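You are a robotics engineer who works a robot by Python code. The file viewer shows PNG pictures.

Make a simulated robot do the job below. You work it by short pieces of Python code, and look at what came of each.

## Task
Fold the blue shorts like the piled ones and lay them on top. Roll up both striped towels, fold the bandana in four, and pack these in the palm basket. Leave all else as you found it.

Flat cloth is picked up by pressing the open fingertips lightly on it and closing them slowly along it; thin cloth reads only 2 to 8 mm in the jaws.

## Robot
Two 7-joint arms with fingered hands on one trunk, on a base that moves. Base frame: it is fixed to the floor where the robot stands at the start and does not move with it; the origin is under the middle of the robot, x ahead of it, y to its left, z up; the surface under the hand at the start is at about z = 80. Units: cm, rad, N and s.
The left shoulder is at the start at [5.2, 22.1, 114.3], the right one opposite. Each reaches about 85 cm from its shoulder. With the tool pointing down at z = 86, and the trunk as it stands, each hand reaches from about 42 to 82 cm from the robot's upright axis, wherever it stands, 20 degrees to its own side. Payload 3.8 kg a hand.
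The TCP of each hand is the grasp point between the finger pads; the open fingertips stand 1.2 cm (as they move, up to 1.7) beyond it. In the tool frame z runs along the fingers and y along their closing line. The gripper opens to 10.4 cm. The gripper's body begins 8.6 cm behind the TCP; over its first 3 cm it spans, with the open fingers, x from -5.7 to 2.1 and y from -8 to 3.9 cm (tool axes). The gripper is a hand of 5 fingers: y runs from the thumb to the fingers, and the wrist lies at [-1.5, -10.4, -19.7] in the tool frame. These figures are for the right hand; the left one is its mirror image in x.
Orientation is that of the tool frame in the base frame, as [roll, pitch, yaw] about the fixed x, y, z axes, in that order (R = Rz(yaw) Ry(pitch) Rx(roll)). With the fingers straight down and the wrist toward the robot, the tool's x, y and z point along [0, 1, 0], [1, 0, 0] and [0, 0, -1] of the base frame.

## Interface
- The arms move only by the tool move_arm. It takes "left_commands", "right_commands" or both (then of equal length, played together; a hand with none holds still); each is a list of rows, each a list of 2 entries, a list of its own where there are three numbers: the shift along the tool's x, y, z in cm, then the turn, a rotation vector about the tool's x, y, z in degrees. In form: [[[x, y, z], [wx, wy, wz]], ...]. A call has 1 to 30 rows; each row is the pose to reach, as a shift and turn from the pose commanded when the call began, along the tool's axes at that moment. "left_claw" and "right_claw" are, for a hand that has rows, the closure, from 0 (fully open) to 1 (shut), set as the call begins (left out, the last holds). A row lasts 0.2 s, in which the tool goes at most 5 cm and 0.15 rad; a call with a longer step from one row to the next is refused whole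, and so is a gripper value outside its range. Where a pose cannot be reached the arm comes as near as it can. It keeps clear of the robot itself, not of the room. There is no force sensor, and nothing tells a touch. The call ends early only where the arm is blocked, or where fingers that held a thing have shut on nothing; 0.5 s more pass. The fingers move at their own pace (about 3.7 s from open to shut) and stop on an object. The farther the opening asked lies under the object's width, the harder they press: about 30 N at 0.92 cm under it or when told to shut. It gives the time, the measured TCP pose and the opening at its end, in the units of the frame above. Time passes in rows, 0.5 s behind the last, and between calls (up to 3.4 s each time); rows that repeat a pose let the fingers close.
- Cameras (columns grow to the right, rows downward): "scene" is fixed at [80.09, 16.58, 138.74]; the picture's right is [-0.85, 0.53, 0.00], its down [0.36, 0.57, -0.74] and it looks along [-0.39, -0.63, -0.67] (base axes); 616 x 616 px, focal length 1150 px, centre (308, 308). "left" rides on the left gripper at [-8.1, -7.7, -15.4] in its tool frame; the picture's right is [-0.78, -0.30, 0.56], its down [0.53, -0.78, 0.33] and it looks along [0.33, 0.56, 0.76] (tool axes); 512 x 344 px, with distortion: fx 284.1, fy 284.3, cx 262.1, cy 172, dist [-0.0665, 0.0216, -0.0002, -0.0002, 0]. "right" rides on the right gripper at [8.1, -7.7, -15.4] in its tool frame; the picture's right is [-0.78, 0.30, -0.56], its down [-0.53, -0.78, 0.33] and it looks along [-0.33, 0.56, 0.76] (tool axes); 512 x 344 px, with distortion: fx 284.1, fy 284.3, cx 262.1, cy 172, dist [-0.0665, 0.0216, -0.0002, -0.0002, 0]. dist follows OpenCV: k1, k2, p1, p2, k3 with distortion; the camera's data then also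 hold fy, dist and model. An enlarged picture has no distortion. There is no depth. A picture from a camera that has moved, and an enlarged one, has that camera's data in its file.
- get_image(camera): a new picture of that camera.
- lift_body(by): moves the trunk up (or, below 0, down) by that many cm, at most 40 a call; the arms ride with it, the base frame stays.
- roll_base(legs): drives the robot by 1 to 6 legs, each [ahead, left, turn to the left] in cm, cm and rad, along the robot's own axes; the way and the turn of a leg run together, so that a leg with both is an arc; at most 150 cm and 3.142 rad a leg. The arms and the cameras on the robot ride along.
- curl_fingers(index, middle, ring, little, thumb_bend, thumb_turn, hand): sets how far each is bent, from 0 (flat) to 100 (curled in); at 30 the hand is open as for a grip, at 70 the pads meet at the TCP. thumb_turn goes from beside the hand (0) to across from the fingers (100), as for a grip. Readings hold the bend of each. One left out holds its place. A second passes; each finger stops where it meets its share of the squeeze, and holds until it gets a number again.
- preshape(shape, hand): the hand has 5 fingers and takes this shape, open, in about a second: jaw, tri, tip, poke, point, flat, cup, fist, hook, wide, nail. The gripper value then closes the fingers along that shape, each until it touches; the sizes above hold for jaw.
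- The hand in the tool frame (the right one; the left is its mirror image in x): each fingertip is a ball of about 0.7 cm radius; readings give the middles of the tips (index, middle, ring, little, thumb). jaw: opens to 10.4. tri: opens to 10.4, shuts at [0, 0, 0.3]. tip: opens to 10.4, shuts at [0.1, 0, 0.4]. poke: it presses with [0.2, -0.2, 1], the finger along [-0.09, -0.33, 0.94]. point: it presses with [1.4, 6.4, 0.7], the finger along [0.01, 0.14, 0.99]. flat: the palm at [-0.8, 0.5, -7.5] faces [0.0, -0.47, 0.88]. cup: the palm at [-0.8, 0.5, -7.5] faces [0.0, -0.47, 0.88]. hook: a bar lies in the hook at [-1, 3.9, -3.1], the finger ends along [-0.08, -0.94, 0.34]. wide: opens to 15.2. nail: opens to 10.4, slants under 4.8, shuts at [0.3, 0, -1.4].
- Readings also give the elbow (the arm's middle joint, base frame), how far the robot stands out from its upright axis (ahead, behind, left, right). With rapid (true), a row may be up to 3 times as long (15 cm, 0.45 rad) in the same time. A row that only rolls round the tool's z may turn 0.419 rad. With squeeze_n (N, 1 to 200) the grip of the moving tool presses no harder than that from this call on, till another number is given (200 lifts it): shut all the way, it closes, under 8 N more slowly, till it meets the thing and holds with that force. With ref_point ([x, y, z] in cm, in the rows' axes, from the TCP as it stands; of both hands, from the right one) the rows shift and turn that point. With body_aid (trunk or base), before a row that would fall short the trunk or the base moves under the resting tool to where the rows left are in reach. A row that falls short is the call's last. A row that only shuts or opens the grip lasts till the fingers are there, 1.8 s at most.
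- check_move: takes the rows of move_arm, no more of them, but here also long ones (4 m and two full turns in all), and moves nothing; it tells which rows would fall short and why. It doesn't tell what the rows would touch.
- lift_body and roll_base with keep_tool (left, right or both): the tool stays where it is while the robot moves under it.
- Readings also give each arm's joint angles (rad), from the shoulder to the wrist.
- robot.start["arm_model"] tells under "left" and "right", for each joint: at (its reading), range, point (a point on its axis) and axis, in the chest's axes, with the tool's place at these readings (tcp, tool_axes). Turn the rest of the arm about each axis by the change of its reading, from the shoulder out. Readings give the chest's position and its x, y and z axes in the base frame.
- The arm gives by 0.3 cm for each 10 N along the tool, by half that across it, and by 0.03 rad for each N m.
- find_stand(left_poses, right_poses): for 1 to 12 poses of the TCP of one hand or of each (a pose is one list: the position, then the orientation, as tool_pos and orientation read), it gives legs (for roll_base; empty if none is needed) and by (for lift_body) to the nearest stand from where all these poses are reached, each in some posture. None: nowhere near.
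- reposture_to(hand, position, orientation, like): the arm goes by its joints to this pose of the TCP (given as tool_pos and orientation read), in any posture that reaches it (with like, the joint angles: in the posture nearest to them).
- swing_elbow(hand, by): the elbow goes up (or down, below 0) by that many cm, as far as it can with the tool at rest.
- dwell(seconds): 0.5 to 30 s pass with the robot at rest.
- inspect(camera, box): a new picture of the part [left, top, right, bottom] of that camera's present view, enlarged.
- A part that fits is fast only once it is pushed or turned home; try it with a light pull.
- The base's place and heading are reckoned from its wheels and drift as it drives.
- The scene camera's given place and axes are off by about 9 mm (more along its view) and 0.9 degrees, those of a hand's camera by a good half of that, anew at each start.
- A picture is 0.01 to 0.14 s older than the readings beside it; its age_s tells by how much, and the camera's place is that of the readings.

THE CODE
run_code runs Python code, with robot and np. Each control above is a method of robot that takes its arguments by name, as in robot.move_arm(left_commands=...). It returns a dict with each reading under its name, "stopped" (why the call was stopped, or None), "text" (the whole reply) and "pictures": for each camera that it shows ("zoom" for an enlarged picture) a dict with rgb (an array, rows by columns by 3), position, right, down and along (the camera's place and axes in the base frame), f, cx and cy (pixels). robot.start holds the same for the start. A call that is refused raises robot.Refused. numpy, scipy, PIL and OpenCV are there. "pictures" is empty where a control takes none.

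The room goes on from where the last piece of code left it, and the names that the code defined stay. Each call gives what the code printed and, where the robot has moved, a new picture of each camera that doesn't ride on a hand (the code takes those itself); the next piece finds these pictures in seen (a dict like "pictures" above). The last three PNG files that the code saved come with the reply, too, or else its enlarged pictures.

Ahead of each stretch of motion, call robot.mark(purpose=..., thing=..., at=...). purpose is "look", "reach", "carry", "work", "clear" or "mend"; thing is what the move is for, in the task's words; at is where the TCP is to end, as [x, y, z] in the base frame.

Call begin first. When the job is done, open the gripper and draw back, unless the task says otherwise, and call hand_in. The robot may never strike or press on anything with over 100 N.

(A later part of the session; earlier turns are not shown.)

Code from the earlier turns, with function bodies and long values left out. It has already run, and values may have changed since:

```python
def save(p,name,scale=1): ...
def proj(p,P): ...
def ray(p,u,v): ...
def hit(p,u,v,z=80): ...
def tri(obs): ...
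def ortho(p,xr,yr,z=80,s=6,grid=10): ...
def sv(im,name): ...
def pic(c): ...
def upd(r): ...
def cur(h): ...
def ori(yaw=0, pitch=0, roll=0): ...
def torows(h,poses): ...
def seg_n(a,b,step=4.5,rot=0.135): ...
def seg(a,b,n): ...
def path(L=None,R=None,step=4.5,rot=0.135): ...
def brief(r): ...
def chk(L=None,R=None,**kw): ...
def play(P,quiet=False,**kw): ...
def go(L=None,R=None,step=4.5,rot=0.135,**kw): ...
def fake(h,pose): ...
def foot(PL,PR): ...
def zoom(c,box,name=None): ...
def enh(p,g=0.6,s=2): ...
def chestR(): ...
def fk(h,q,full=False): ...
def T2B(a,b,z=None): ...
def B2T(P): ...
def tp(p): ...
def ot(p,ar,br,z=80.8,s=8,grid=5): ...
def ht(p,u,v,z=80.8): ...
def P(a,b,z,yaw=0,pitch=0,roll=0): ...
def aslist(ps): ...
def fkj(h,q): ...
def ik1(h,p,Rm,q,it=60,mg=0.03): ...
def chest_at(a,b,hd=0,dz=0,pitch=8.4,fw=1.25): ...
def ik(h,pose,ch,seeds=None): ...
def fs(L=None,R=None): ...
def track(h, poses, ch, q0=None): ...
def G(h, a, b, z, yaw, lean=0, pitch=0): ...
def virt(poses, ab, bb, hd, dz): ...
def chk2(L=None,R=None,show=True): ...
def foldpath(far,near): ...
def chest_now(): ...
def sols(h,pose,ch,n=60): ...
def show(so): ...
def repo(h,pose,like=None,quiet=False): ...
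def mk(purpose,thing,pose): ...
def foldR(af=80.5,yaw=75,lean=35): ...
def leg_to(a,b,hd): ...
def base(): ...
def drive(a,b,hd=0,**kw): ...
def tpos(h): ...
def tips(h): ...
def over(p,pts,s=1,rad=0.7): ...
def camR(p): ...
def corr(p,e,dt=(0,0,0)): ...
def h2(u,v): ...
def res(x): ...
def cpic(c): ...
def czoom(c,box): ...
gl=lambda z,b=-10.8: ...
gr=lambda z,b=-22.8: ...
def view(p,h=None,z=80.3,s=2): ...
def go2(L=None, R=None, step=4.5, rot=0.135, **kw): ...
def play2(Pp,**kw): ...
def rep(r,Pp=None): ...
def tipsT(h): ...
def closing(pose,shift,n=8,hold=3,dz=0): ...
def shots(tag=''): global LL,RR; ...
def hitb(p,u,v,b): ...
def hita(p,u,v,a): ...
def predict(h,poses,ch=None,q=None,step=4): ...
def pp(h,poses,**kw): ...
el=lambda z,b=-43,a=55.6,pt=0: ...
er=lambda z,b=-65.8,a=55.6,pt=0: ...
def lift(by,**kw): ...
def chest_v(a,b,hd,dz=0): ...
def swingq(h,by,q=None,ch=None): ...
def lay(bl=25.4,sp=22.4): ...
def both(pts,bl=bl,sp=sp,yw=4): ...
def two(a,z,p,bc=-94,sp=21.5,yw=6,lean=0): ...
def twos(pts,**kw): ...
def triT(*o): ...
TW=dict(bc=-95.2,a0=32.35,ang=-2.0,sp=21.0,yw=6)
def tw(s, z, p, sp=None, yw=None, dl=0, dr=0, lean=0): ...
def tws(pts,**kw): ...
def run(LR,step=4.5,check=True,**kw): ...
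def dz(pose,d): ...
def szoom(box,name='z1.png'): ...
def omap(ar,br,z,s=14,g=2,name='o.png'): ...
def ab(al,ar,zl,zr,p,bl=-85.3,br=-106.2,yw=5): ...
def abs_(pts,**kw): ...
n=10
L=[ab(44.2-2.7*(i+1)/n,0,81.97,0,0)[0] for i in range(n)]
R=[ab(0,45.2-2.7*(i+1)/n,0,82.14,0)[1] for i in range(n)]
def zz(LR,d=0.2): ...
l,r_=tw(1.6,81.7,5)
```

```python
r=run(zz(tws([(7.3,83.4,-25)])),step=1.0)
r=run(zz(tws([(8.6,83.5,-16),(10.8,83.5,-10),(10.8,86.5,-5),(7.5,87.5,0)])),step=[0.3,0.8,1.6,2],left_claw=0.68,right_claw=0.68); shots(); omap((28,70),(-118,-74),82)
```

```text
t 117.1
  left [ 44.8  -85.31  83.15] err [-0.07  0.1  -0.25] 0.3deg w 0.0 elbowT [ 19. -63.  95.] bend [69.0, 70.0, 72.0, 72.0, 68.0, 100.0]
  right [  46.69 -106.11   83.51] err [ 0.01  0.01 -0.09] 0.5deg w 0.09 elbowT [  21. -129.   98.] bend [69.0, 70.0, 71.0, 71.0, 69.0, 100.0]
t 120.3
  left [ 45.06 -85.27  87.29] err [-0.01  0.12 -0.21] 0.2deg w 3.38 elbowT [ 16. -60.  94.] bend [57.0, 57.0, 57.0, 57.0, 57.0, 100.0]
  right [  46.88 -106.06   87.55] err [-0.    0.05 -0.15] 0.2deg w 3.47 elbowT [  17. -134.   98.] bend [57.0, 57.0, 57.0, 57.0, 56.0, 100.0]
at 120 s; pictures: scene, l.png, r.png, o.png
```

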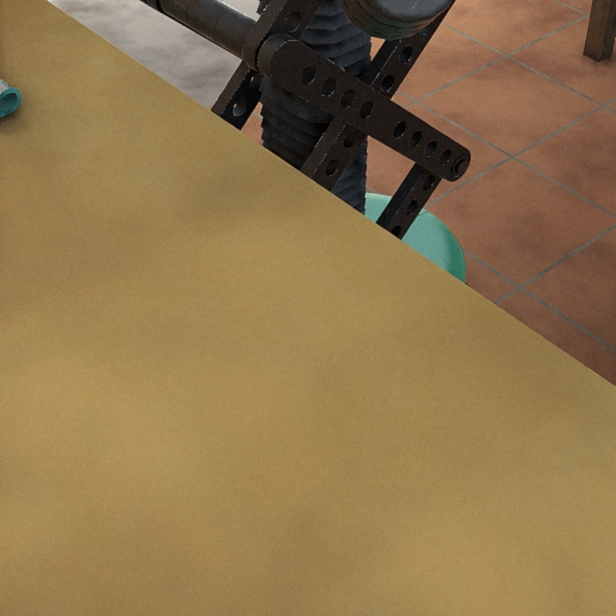

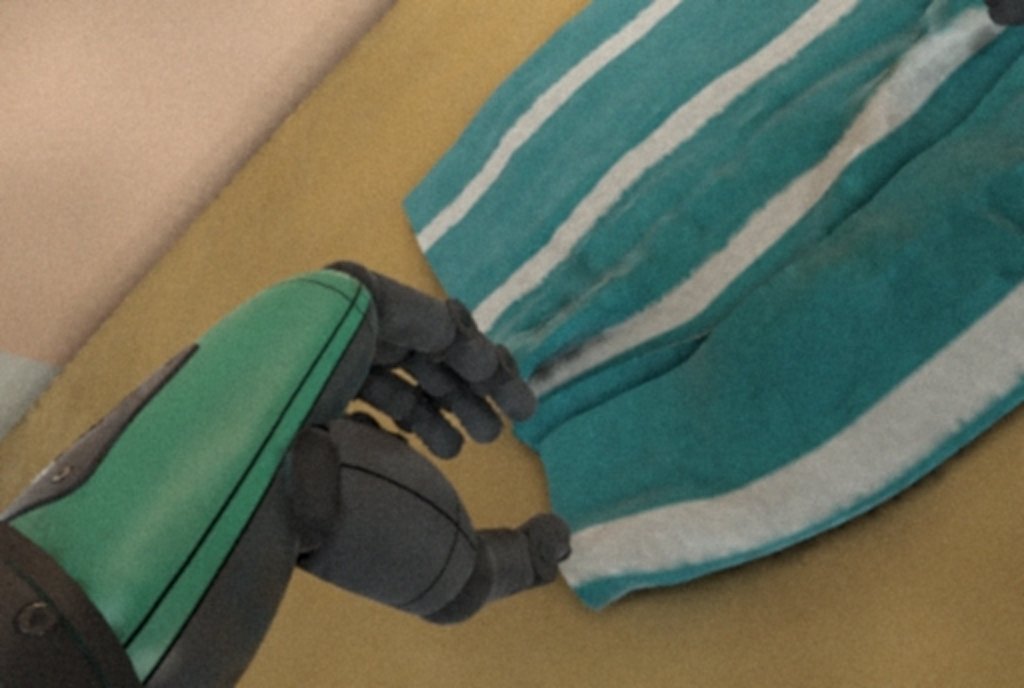

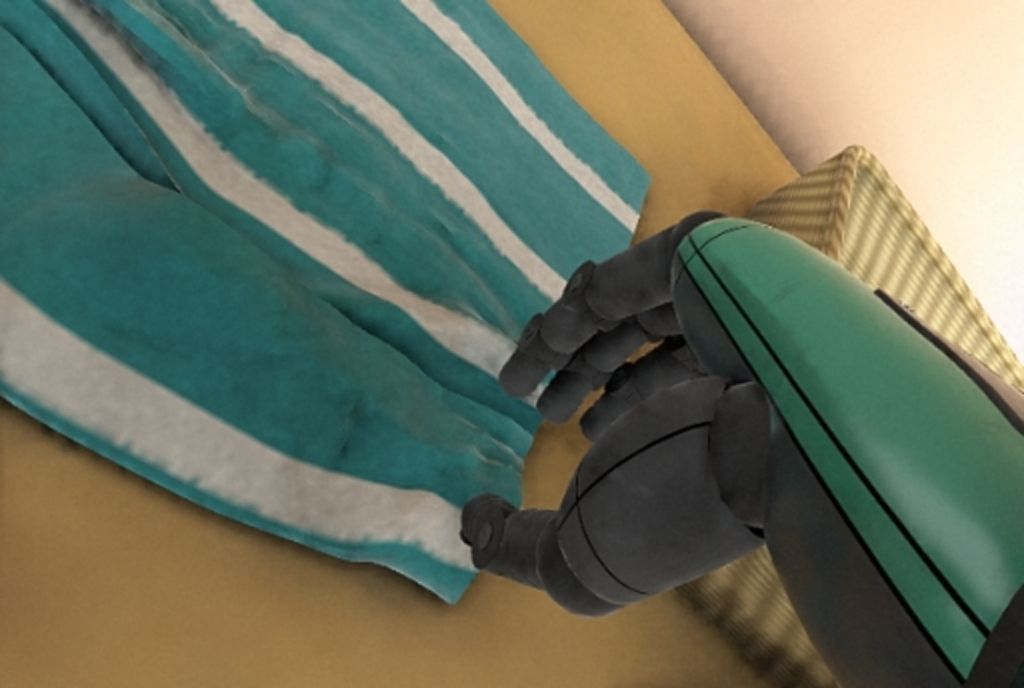

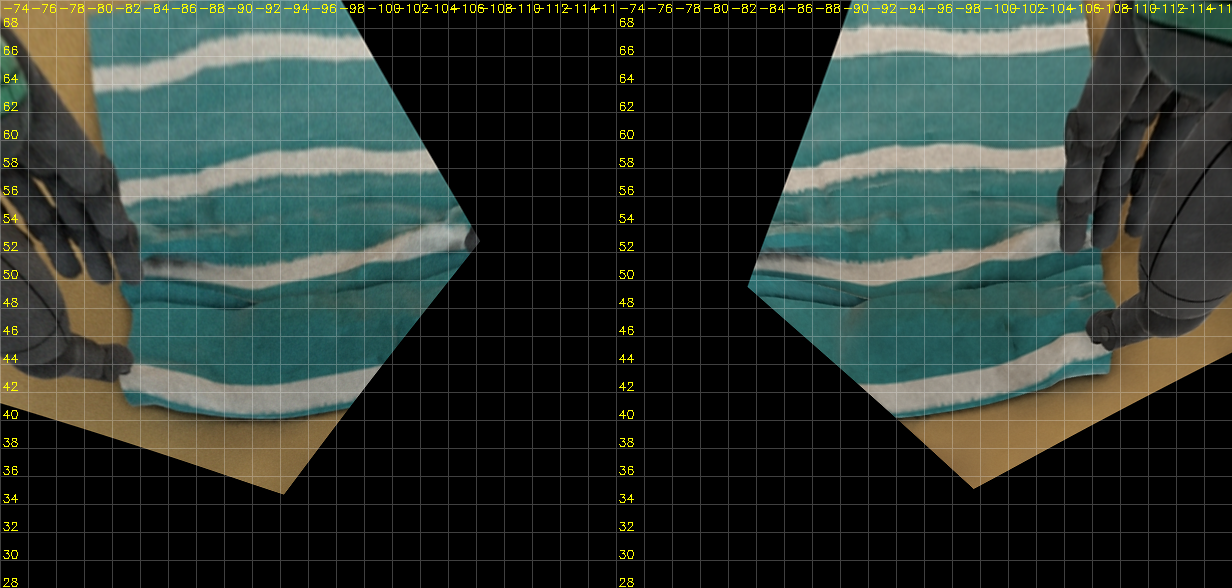

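```python
TW.update(bc=-96.0,a0=49.8,ang=5.0,sp=20.8,yw=6)
mk('mend','teal striped towel',tw(-4.5,81.5,-1)[1])
r=run(zz(tws([(0,84.2,-1),(0,81.55,-1)])),step=[1.0,0.7],left_claw=0.86,right_claw=0.86)
print(tipsT('left')[[0,1,4]],tipsT('right')[[0,1,4]])
LL=cpic('left');RR=cpic('right');sv(view(LL,'left',81),'l.png');sv(view(RR,'right',81),'r.png')
```

```text
t 122.8
  left [ 48.86 -85.67  81.88] err [-0.03 -0.03  0.33] 0.6deg w 1.56 elbowT [ 16. -61.  94.] bend [64.0, 64.0, 64.0, 64.0, 64.0, 100.0]
  right [  50.63 -106.31   82.11] err [-0.07  0.05  0.36] 0.4deg w 1.48 elbowT [  17. -132.   97.] bend [65.0, 64.0, 65.0, 65.0, 64.0, 100.0]
[[ 50.23 -86.33  81.51]
 [ 50.37 -84.54  81.5 ]
 [ 47.44 -85.53  81.62]] [[  51.89 -105.49   81.66]
 [  52.35 -107.14   81.7 ]
 [  49.16 -106.77   81.83]]
at 123 s; pictures: scene, l.png, r.png
```

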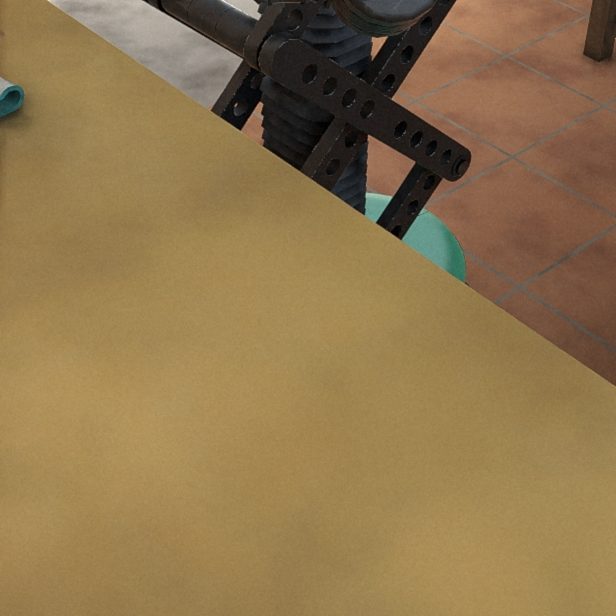

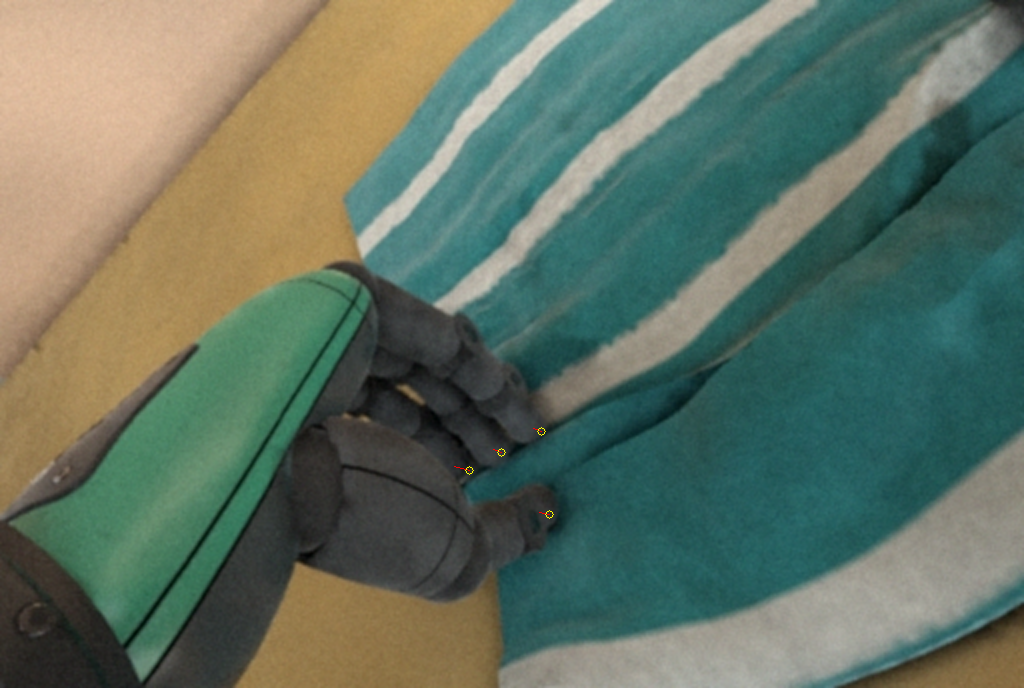

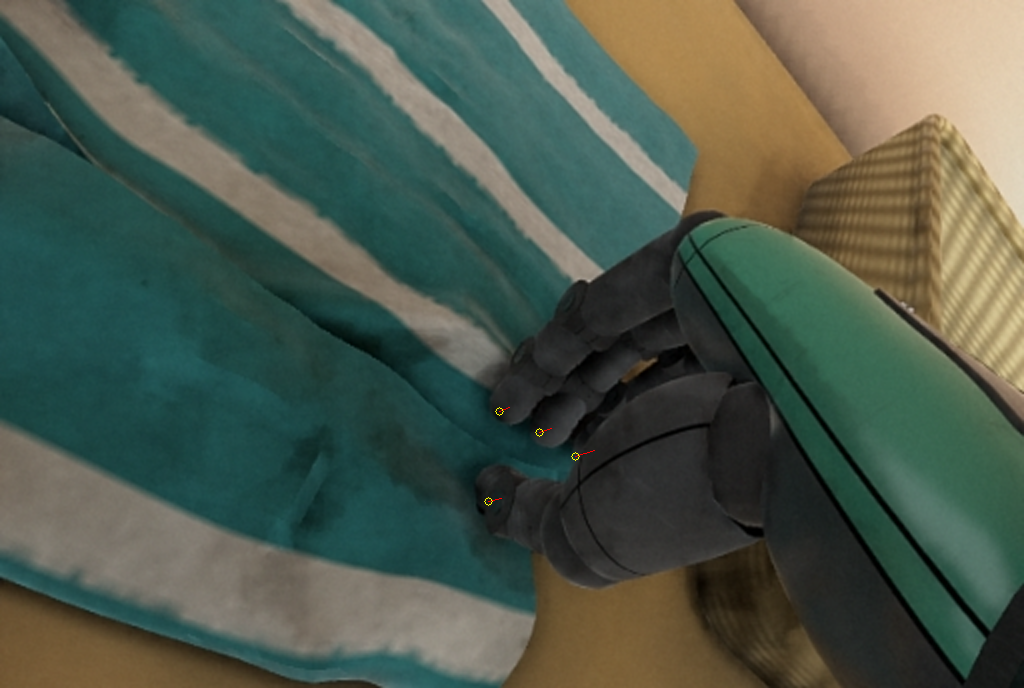

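```python
n=14
LR=zz(tws([(-4.4*min(1,(i+1)/n),81.62,-1) for i in range(n+1)]))
r=play2({'left':LR[0],'right':LR[1]},left_claw=0.0,right_claw=0.0)
print(tipsT('left')[[0,1,4]],tipsT('right')[[0,1,4]]); shots(); omap((26,68),(-118,-74),81.2); _=szoom([0,0,150,150])
```

```text
t 126.3
  left [ 44.53 -85.97  81.71] err [0.02 0.05 0.09] 0.5deg w 9.93 elbowT [ 14. -60.  93.] bend [30.0, 30.0, 30.0, 31.0, 33.0, 97.0]
  right [  46.4  -106.73   81.98] err [0.08 0.01 0.16] 0.6deg w 9.38 elbowT [  15. -135.   97.] bend [31.0, 30.0, 30.0, 31.0, 36.0, 98.0]
[[ 50.44 -86.72  81.38]
 [ 50.46 -84.94  81.28]
 [ 38.74 -85.95  81.55]] [[  51.97 -104.95   81.67]
 [  52.41 -106.66   81.52]
 [  40.79 -107.76   81.91]]
at 128 s; pictures: scene, r.png, o.png, z1.png
```

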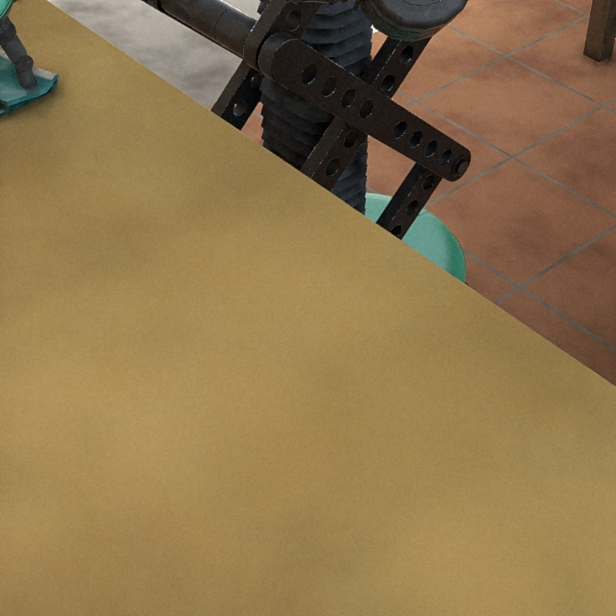

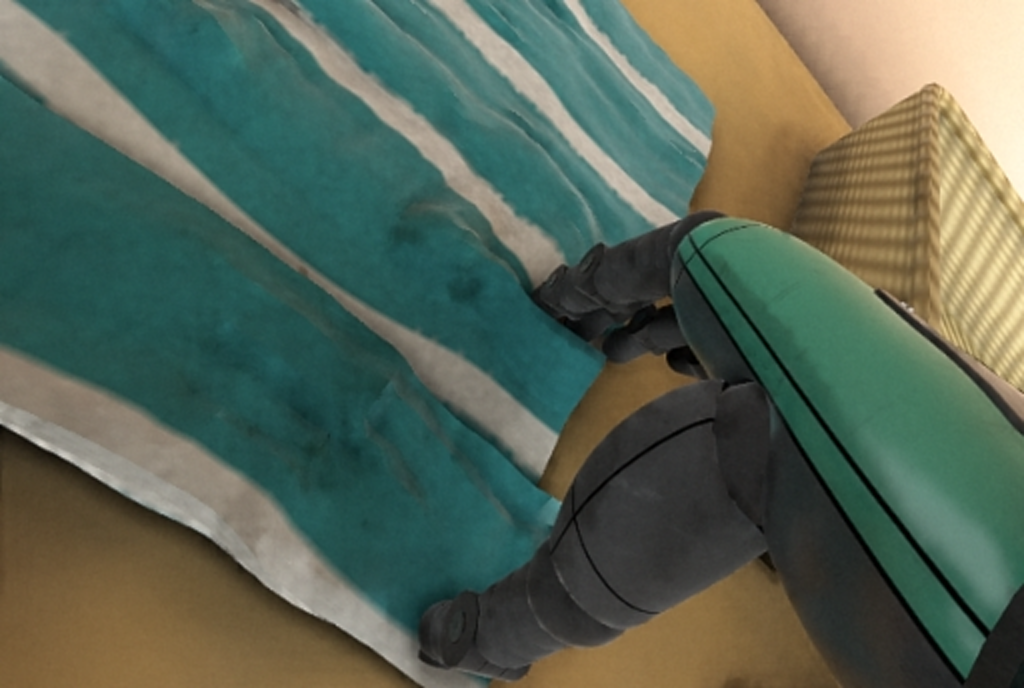

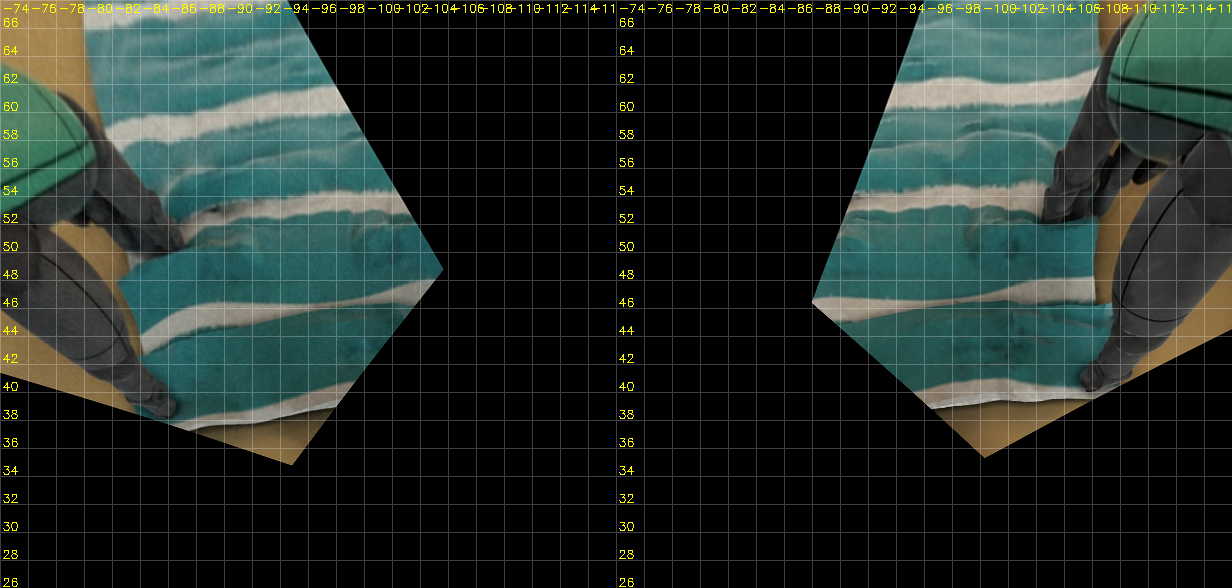

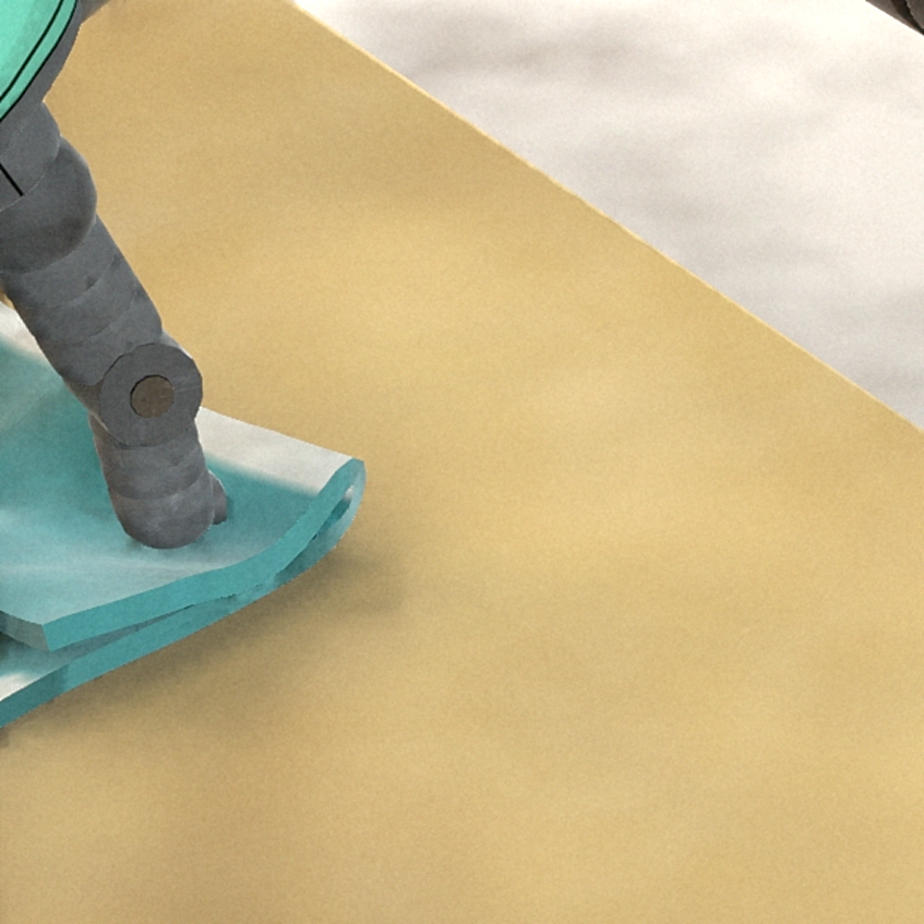

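```python
TW.update(bc=-96.0,a0=44.9,ang=6.5,sp=20.8,yw=6)
mk('mend','teal striped towel',tw(-2.6,81.5,1)[1])
r=run(zz(tws([(0.5,83.6,0),(0.2,83.6,1),(0,83.4,1),(0,81.55,1)])),step=[0.5,0.04,0.06,0.7],left_claw=0.86,right_claw=0.86)
print(tipsT('left')[[0,1,4]],tipsT('right')[[0,1,4]])
n=8
LR=zz(tws([(-2.6*min(1,(i+1)/n),81.55,1+0.5*min(1,(i+1)/n)) for i in range(n+1)]))
r=play2({'left':LR[0],'right':LR[1]},left_claw=0.37,right_claw=0.37)
print(tipsT('left')[[0,1,4]],tipsT('right')[[0,1,4]]); shots(); omap((26,68),(-118,-74),81.2); _=szoom([0,0,150,150])
```

```text
t 133.2
  left [ 43.68 -85.64  82.06] err [-0.04  0.03  0.51] 0.6deg w 1.41 elbowT [ 13. -59.  93.] bend [67.0, 66.0, 65.0, 64.0, 65.0, 100.0]
  right [  46.08 -106.3    82.34] err [0.   0.04 0.59] 0.9deg w 1.46 elbowT [  14. -135.   97.] bend [65.0, 66.0, 64.0, 64.0, 64.0, 100.0]
[[ 44.9  -86.18  81.69]
 [ 44.97 -84.49  81.76]
 [ 42.02 -85.59  81.79]] [[  47.27 -105.39   81.96]
 [  47.55 -107.1    82.04]
 [  44.59 -106.6    81.93]]
t 135.5
  left [ 41.24 -85.9   81.74] err [0.1  0.06 0.19] 0.2deg w 2.72 elbowT [ 12. -59.  93.] bend [61.0, 59.0, 64.0, 64.0, 61.0, 100.0]
  right [  43.64 -106.57   82.14] err [0.14 0.06 0.39] 0.6deg w 2.79 elbowT [  13. -136.   97.] bend [62.0, 59.0, 63.0, 64.0, 60.0, 100.0]
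[[ 43.19 -86.55  81.34]
 [ 43.37 -84.8   81.49]
 [ 39.87 -86.04  81.66]] [[  45.26 -105.6    81.76]
 [  45.97 -107.15   82.  ]
 [  42.02 -106.88   82.03]]
at 136 s; pictures: scene, r.png, o.png, z1.png
```

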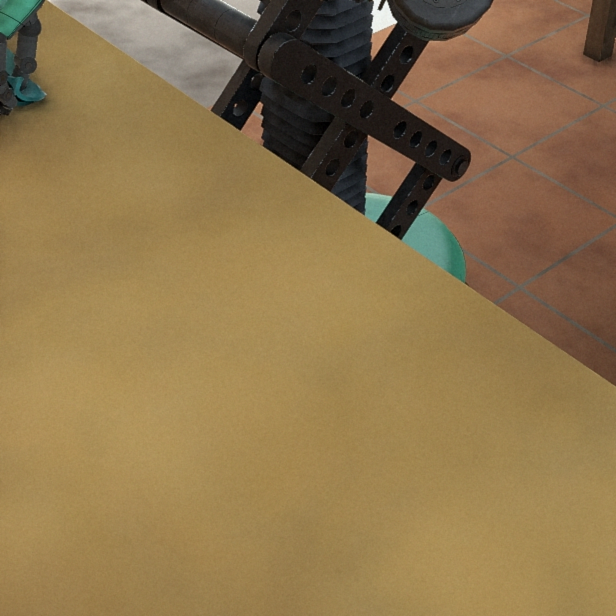

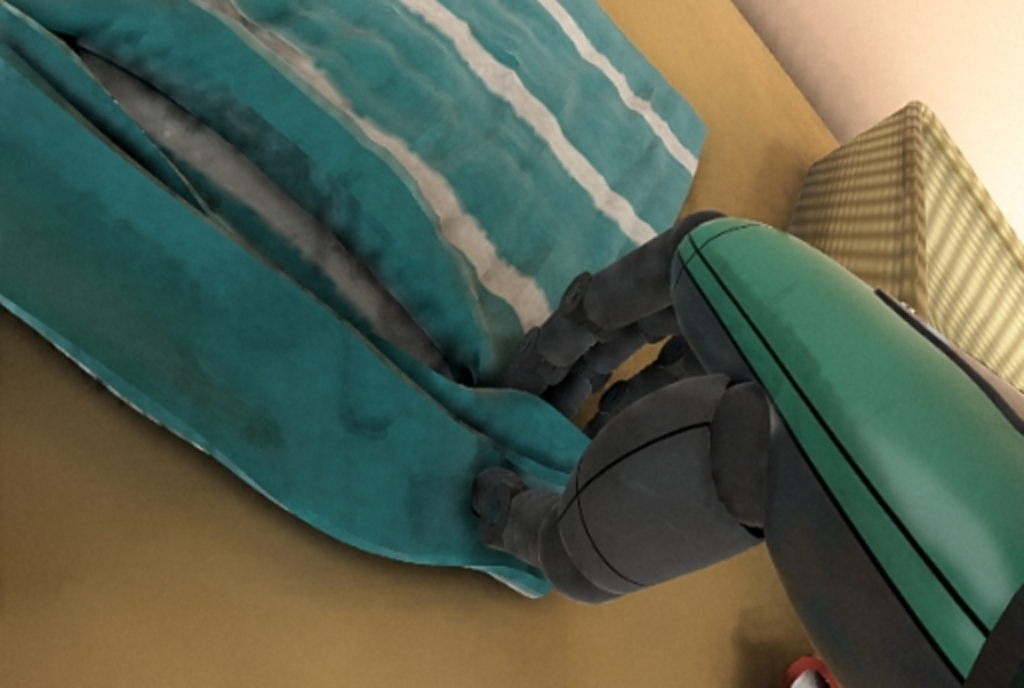

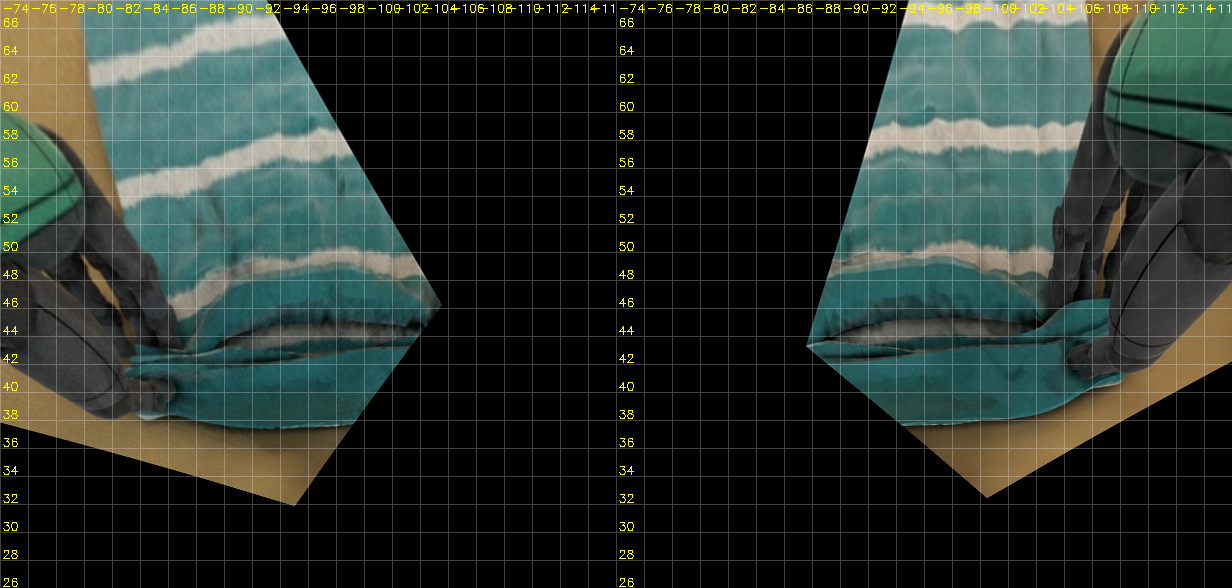

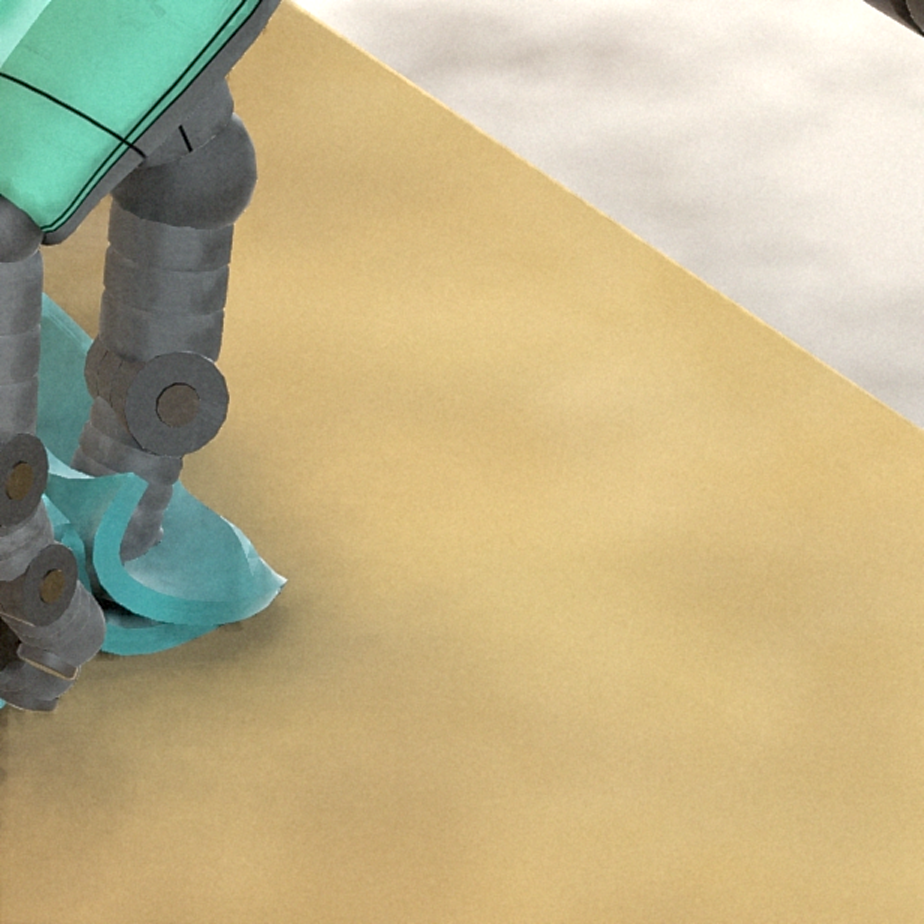

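```python
print(r['text'][:900])
mk('mend','teal striped towel',tw(-4,89,0)[1])
r=run(zz(tws([(-2.6,83,1.5),(-3,86,1),(-4.5,89,0)])),step=[0.5,1.2,1.5],left_claw=0.58,right_claw=0.58); shots(); omap((26,76),(-118,-74),81.2,12); _=szoom([0,0,150,150])
```

```text
time: 135.5
left_tool_pos: [54.17, -78.39, 81.74]
left_orientation: [3.115, 0.0, 1.738]
left_width: 2.72
left_shape: jaw
left_bend: [61.0, 59.0, 64.0, 64.0, 61.0, 100.0]
left_fingertips: [[-0.67, 1.93, 0.45], [1.08, 2.13, 0.31], [2.8, 1.51, 0.03], [4.32, 1.67, -1.18], [-0.13, -1.37, 0.04]]
left_joint angles: [0.445, 0.56, -0.799, 2.157, 0.103, -1.517, 0.932]
left_elbow: [20.8, -56.19, 92.59]
right_tool_pos: [59.77, -98.43, 82.14]
right_orientation: [3.107, 0.004, 1.951]
right_width: 2.79
right_shape: jaw
right_bend: [62.0, 59.0, 63.0, 64.0, 60.0, 100.0]
right_fingertips: [[0.59, 1.78, 0.44], [-1.08, 2.14, 0.22], [-2.8, 1.55, 0.04], [-4.29, 1.81, -1.28], [0.05, -1.65, 0.05]]
right_joint angles: [0.538, 0.794, -0.798, 2.138, 0.394, -1.26, 0.775]
right_elbow: [33.98, -132.31, 97.18]
left joints allow a turn about the tool's z of: [4.189, -1.222]
right joints allow a turn about the tool's z 
t 137.9
  left [ 39.19 -86.08  88.8 ] err [-0.07  0.1  -0.2 ] 0.1deg w 4.35 elbowT [ 14. -59.  93.] bend [53.0, 53.0, 53.0, 53.0, 52.0, 100.0]
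  right [  41.58 -106.87   89.09] err [-0.02 -0.03 -0.11] 0.4deg w 4.27 elbowT [  14. -137.   99.] bend [53.0, 53.0, 53.0, 53.0, 54.0, 100.0]
at 138 s; pictures: scene, r.png, o.png, z1.png
```

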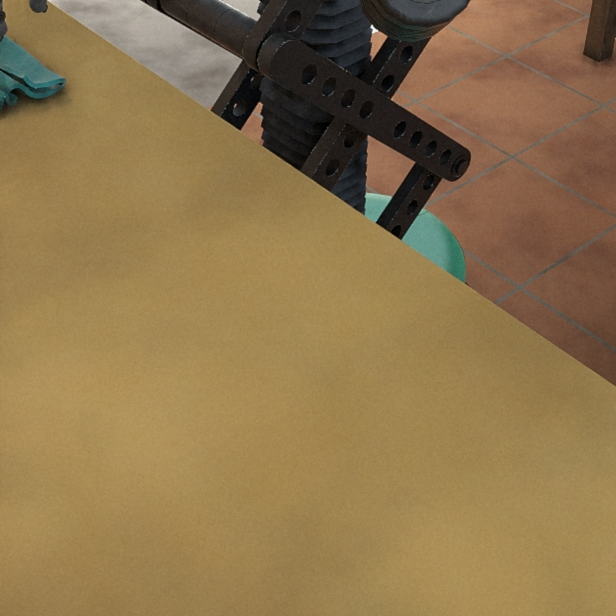

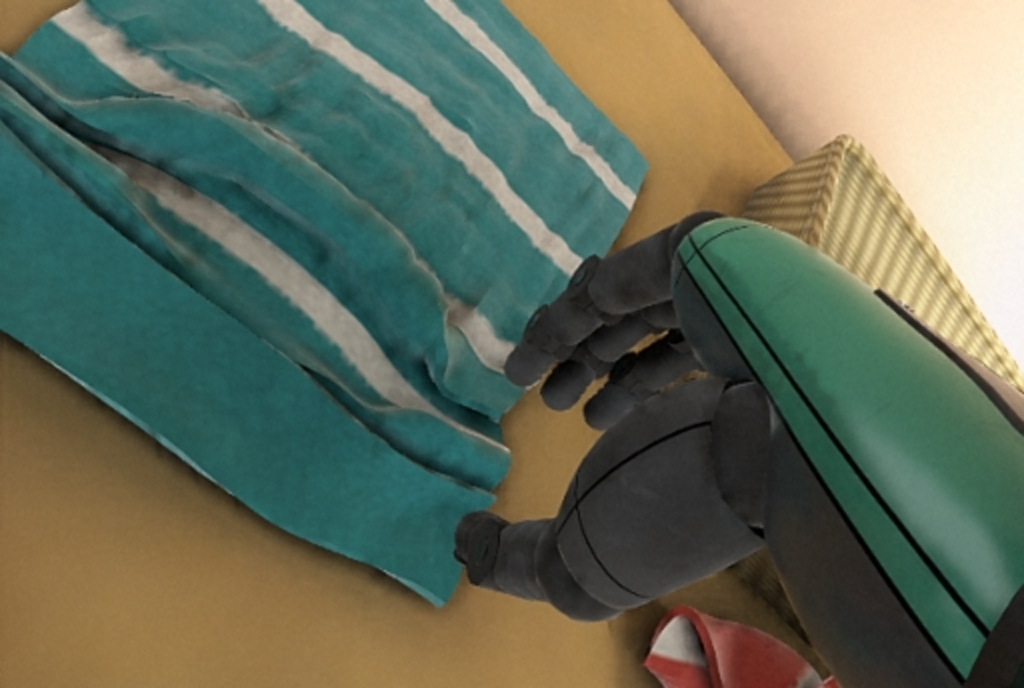

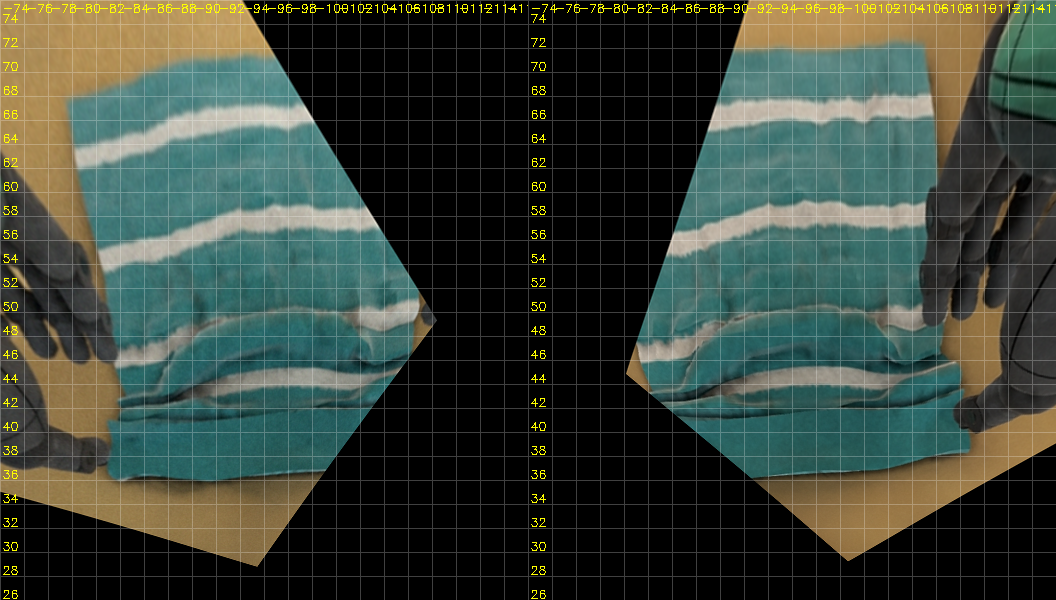

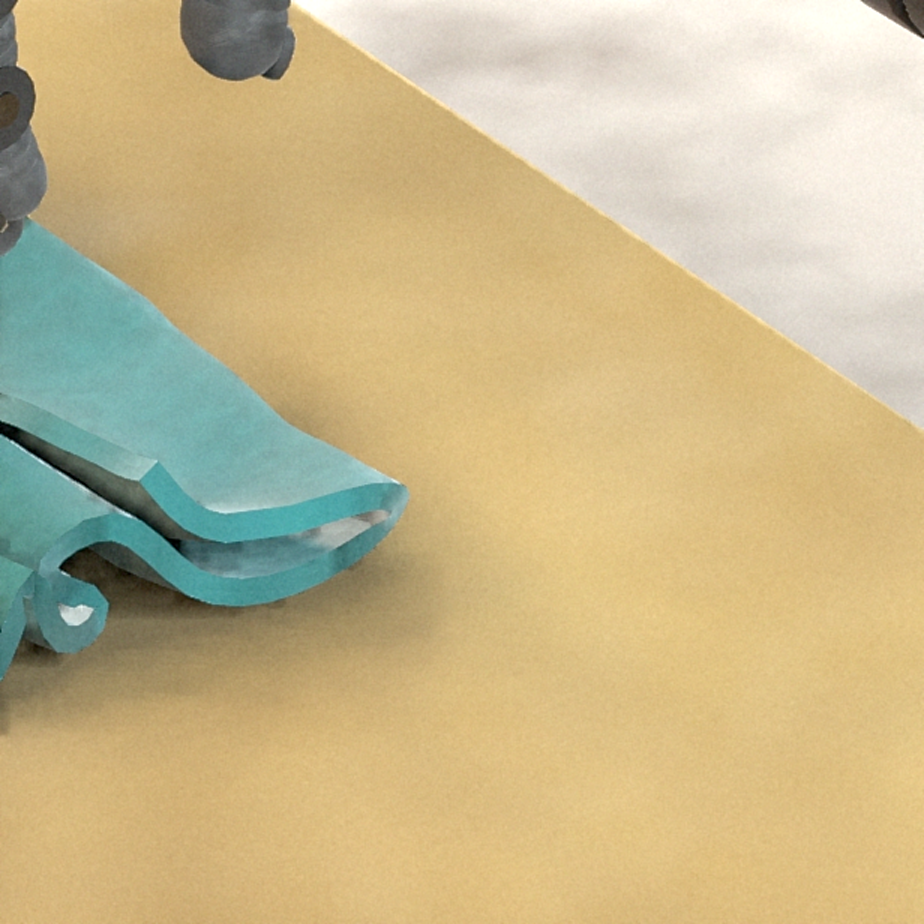

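```python
TW.update(bc=-96.6,a0=36.95,ang=5.0,sp=20.8,yw=6)
mk('mend','teal striped towel',tw(13,104,0)[1])
r=run(zz(tws([(0.3,84,4),(0.2,81.6,4)])),step=[2,0.8])
print(tipsT('left')[[0,1,4]],tipsT('right')[[0,1,4]])
l,r_=tw(0.2,81.65,4)
r=play2({'left':closing(l,1.2,7,2),'right':closing(dz(r_,0.2),1.2,7,2)},left_claw=1.0,right_claw=1.0)
r=run(zz(tws([(1.2,86,0),(2.5,94,0),(10,104,0)],sp=21)),step=[1.5,2.5,3]); shots(); _=szoom([0,0,150,150])
```

```text
t 140.0
  left [ 36.21 -86.18  81.76] err [-0.03  0.05  0.16] 0.4deg w 4.42 elbowT [  9. -57.  93.] bend [53.0, 53.0, 53.0, 53.0, 52.0, 100.0]
  right [  38.08 -106.94   81.99] err [ 0.02 -0.    0.19] 0.6deg w 4.33 elbowT [   9. -138.   98.] bend [53.0, 53.0, 53.0, 53.0, 54.0, 100.0]
[[ 39.14 -86.84  81.58]
 [ 39.12 -85.13  81.55]
 [ 33.26 -86.15  81.27]] [[  40.82 -105.76   81.76]
 [  41.18 -107.43   81.79]
 [  35.18 -107.52   81.53]]
t 142.4
  left [ 37.46 -86.2   81.95] err [0.01 0.04 0.3 ] 0.4deg w 0.0 elbowT [  9. -57.  93.] bend [66.0, 68.0, 72.0, 72.0, 70.0, 100.0]
  right [  39.2  -106.73   82.14] err [-0.04 -0.01  0.29] 0.5deg w 0.1 elbowT [  10. -138.   98.] bend [69.0, 69.0, 71.0, 71.0, 70.0, 100.0]
t 145.7
  left [ 46.01 -85.24 103.75] err [ 0.02  0.03 -0.25] 0.4deg w 0.0 elbowT [ 25. -60. 103.] bend [67.0, 70.0, 72.0, 72.0, 70.0, 100.0]
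  right [  47.76 -106.1   104.16] err [-0.07  0.09 -0.04] 0.4deg w 0.05 elbowT [  24. -132.  104.] bend [69.0, 69.0, 71.0, 71.0, 70.0, 100.0]
at 146 s; pictures: scene, l.png, r.png, z1.png
```

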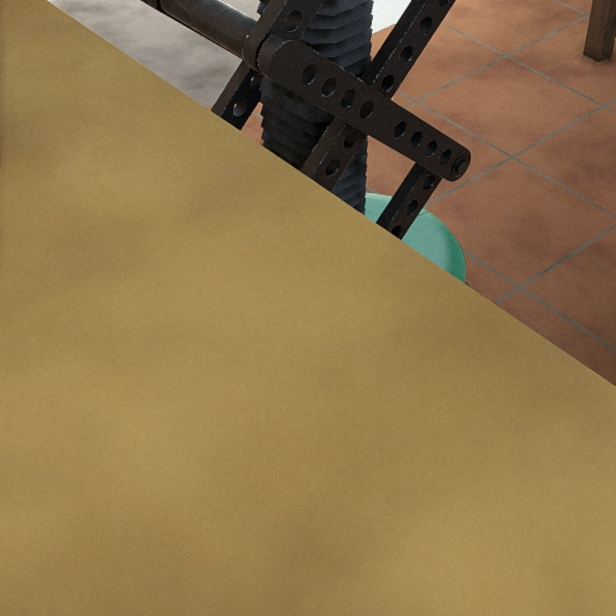

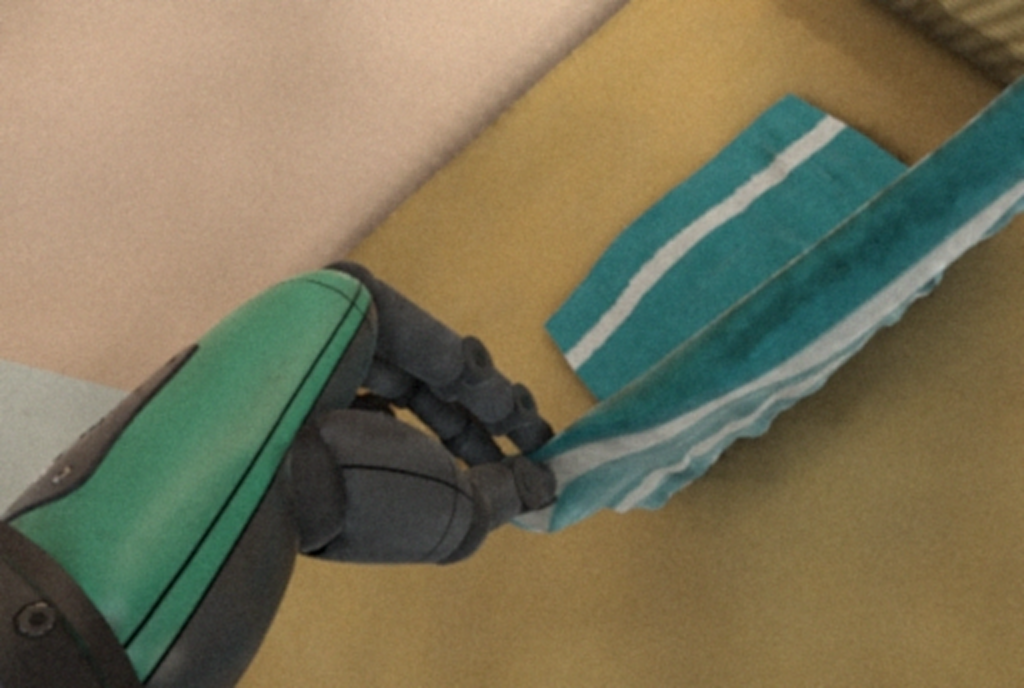

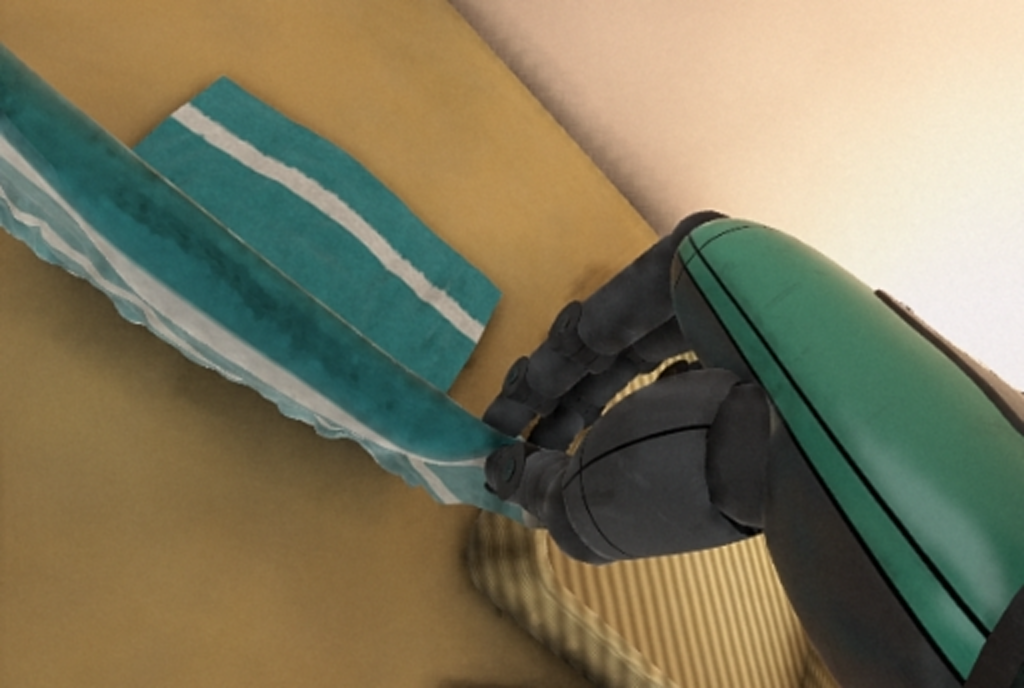

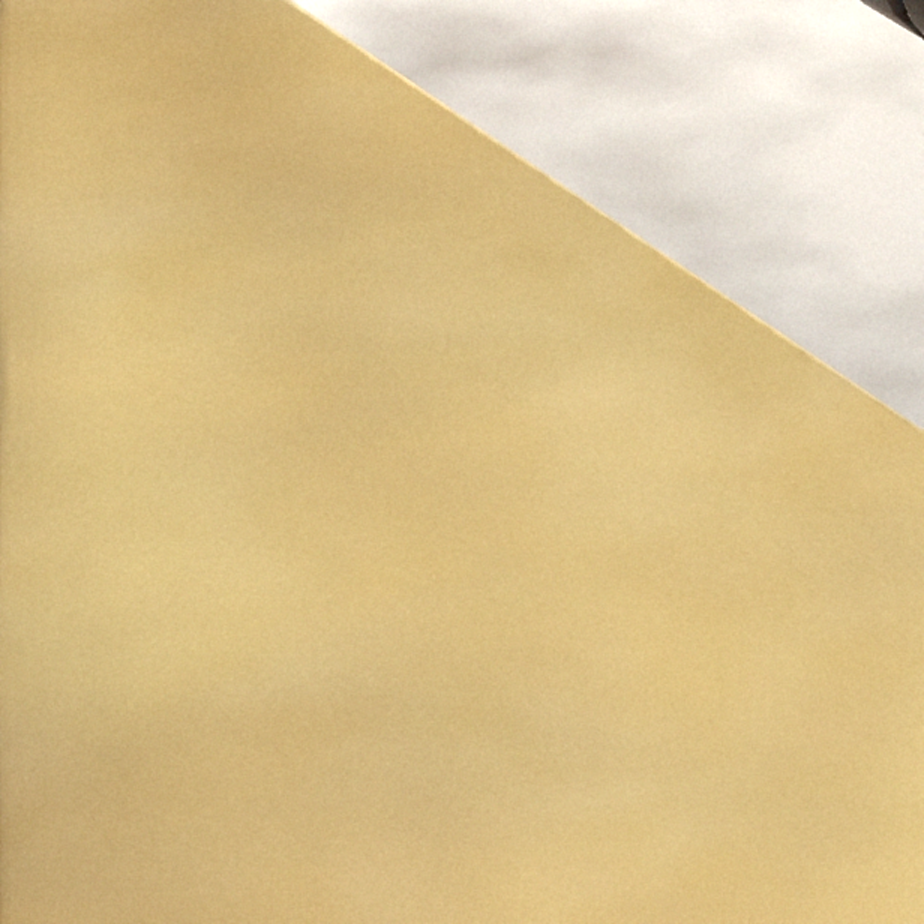

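```python
print('far corners',ht(LL,272,163,80.5),ht(LL,395,47,80.5),ht(RR,112,38,80.5),ht(RR,250,146,80.5))
print('stripe2 ends',triT((LL,616,511),(RR,0,205)), 'bottom',ht(LL,330,254,81),ht(RR,165,218,81))
a=czoom('left',[240,130,420,290]);b=czoom('right',[100,130,280,290]);sv(np.vstack([enh(a,0.8),enh(b,0.8)]),'z1.png')
print(tipsT('left')[[0,1,4]],tipsT('right')[[0,1,4]])
```

```text
far corners [ 68.1 -79.4  80.5] [  72.5 -106.6   80.5] [ 68.7 -79.2  80.5] [  72.5 -106.6   80.5]
stripe2 ends (array([ 53.26, -75.23,  71.44]), array([0.18, 0.18])) bottom [ 49.1 -82.   81. ] [  52.4 -103.4   81. ]
[[ 46.86 -85.95 103.25]
 [ 46.59 -84.06 103.42]
 [ 45.27 -85.3  103.42]] [[  48.37 -105.33  103.62]
 [  48.85 -107.1   103.88]
 [  47.07 -106.32  103.84]]
at 146 s; pictures: z1.png
```

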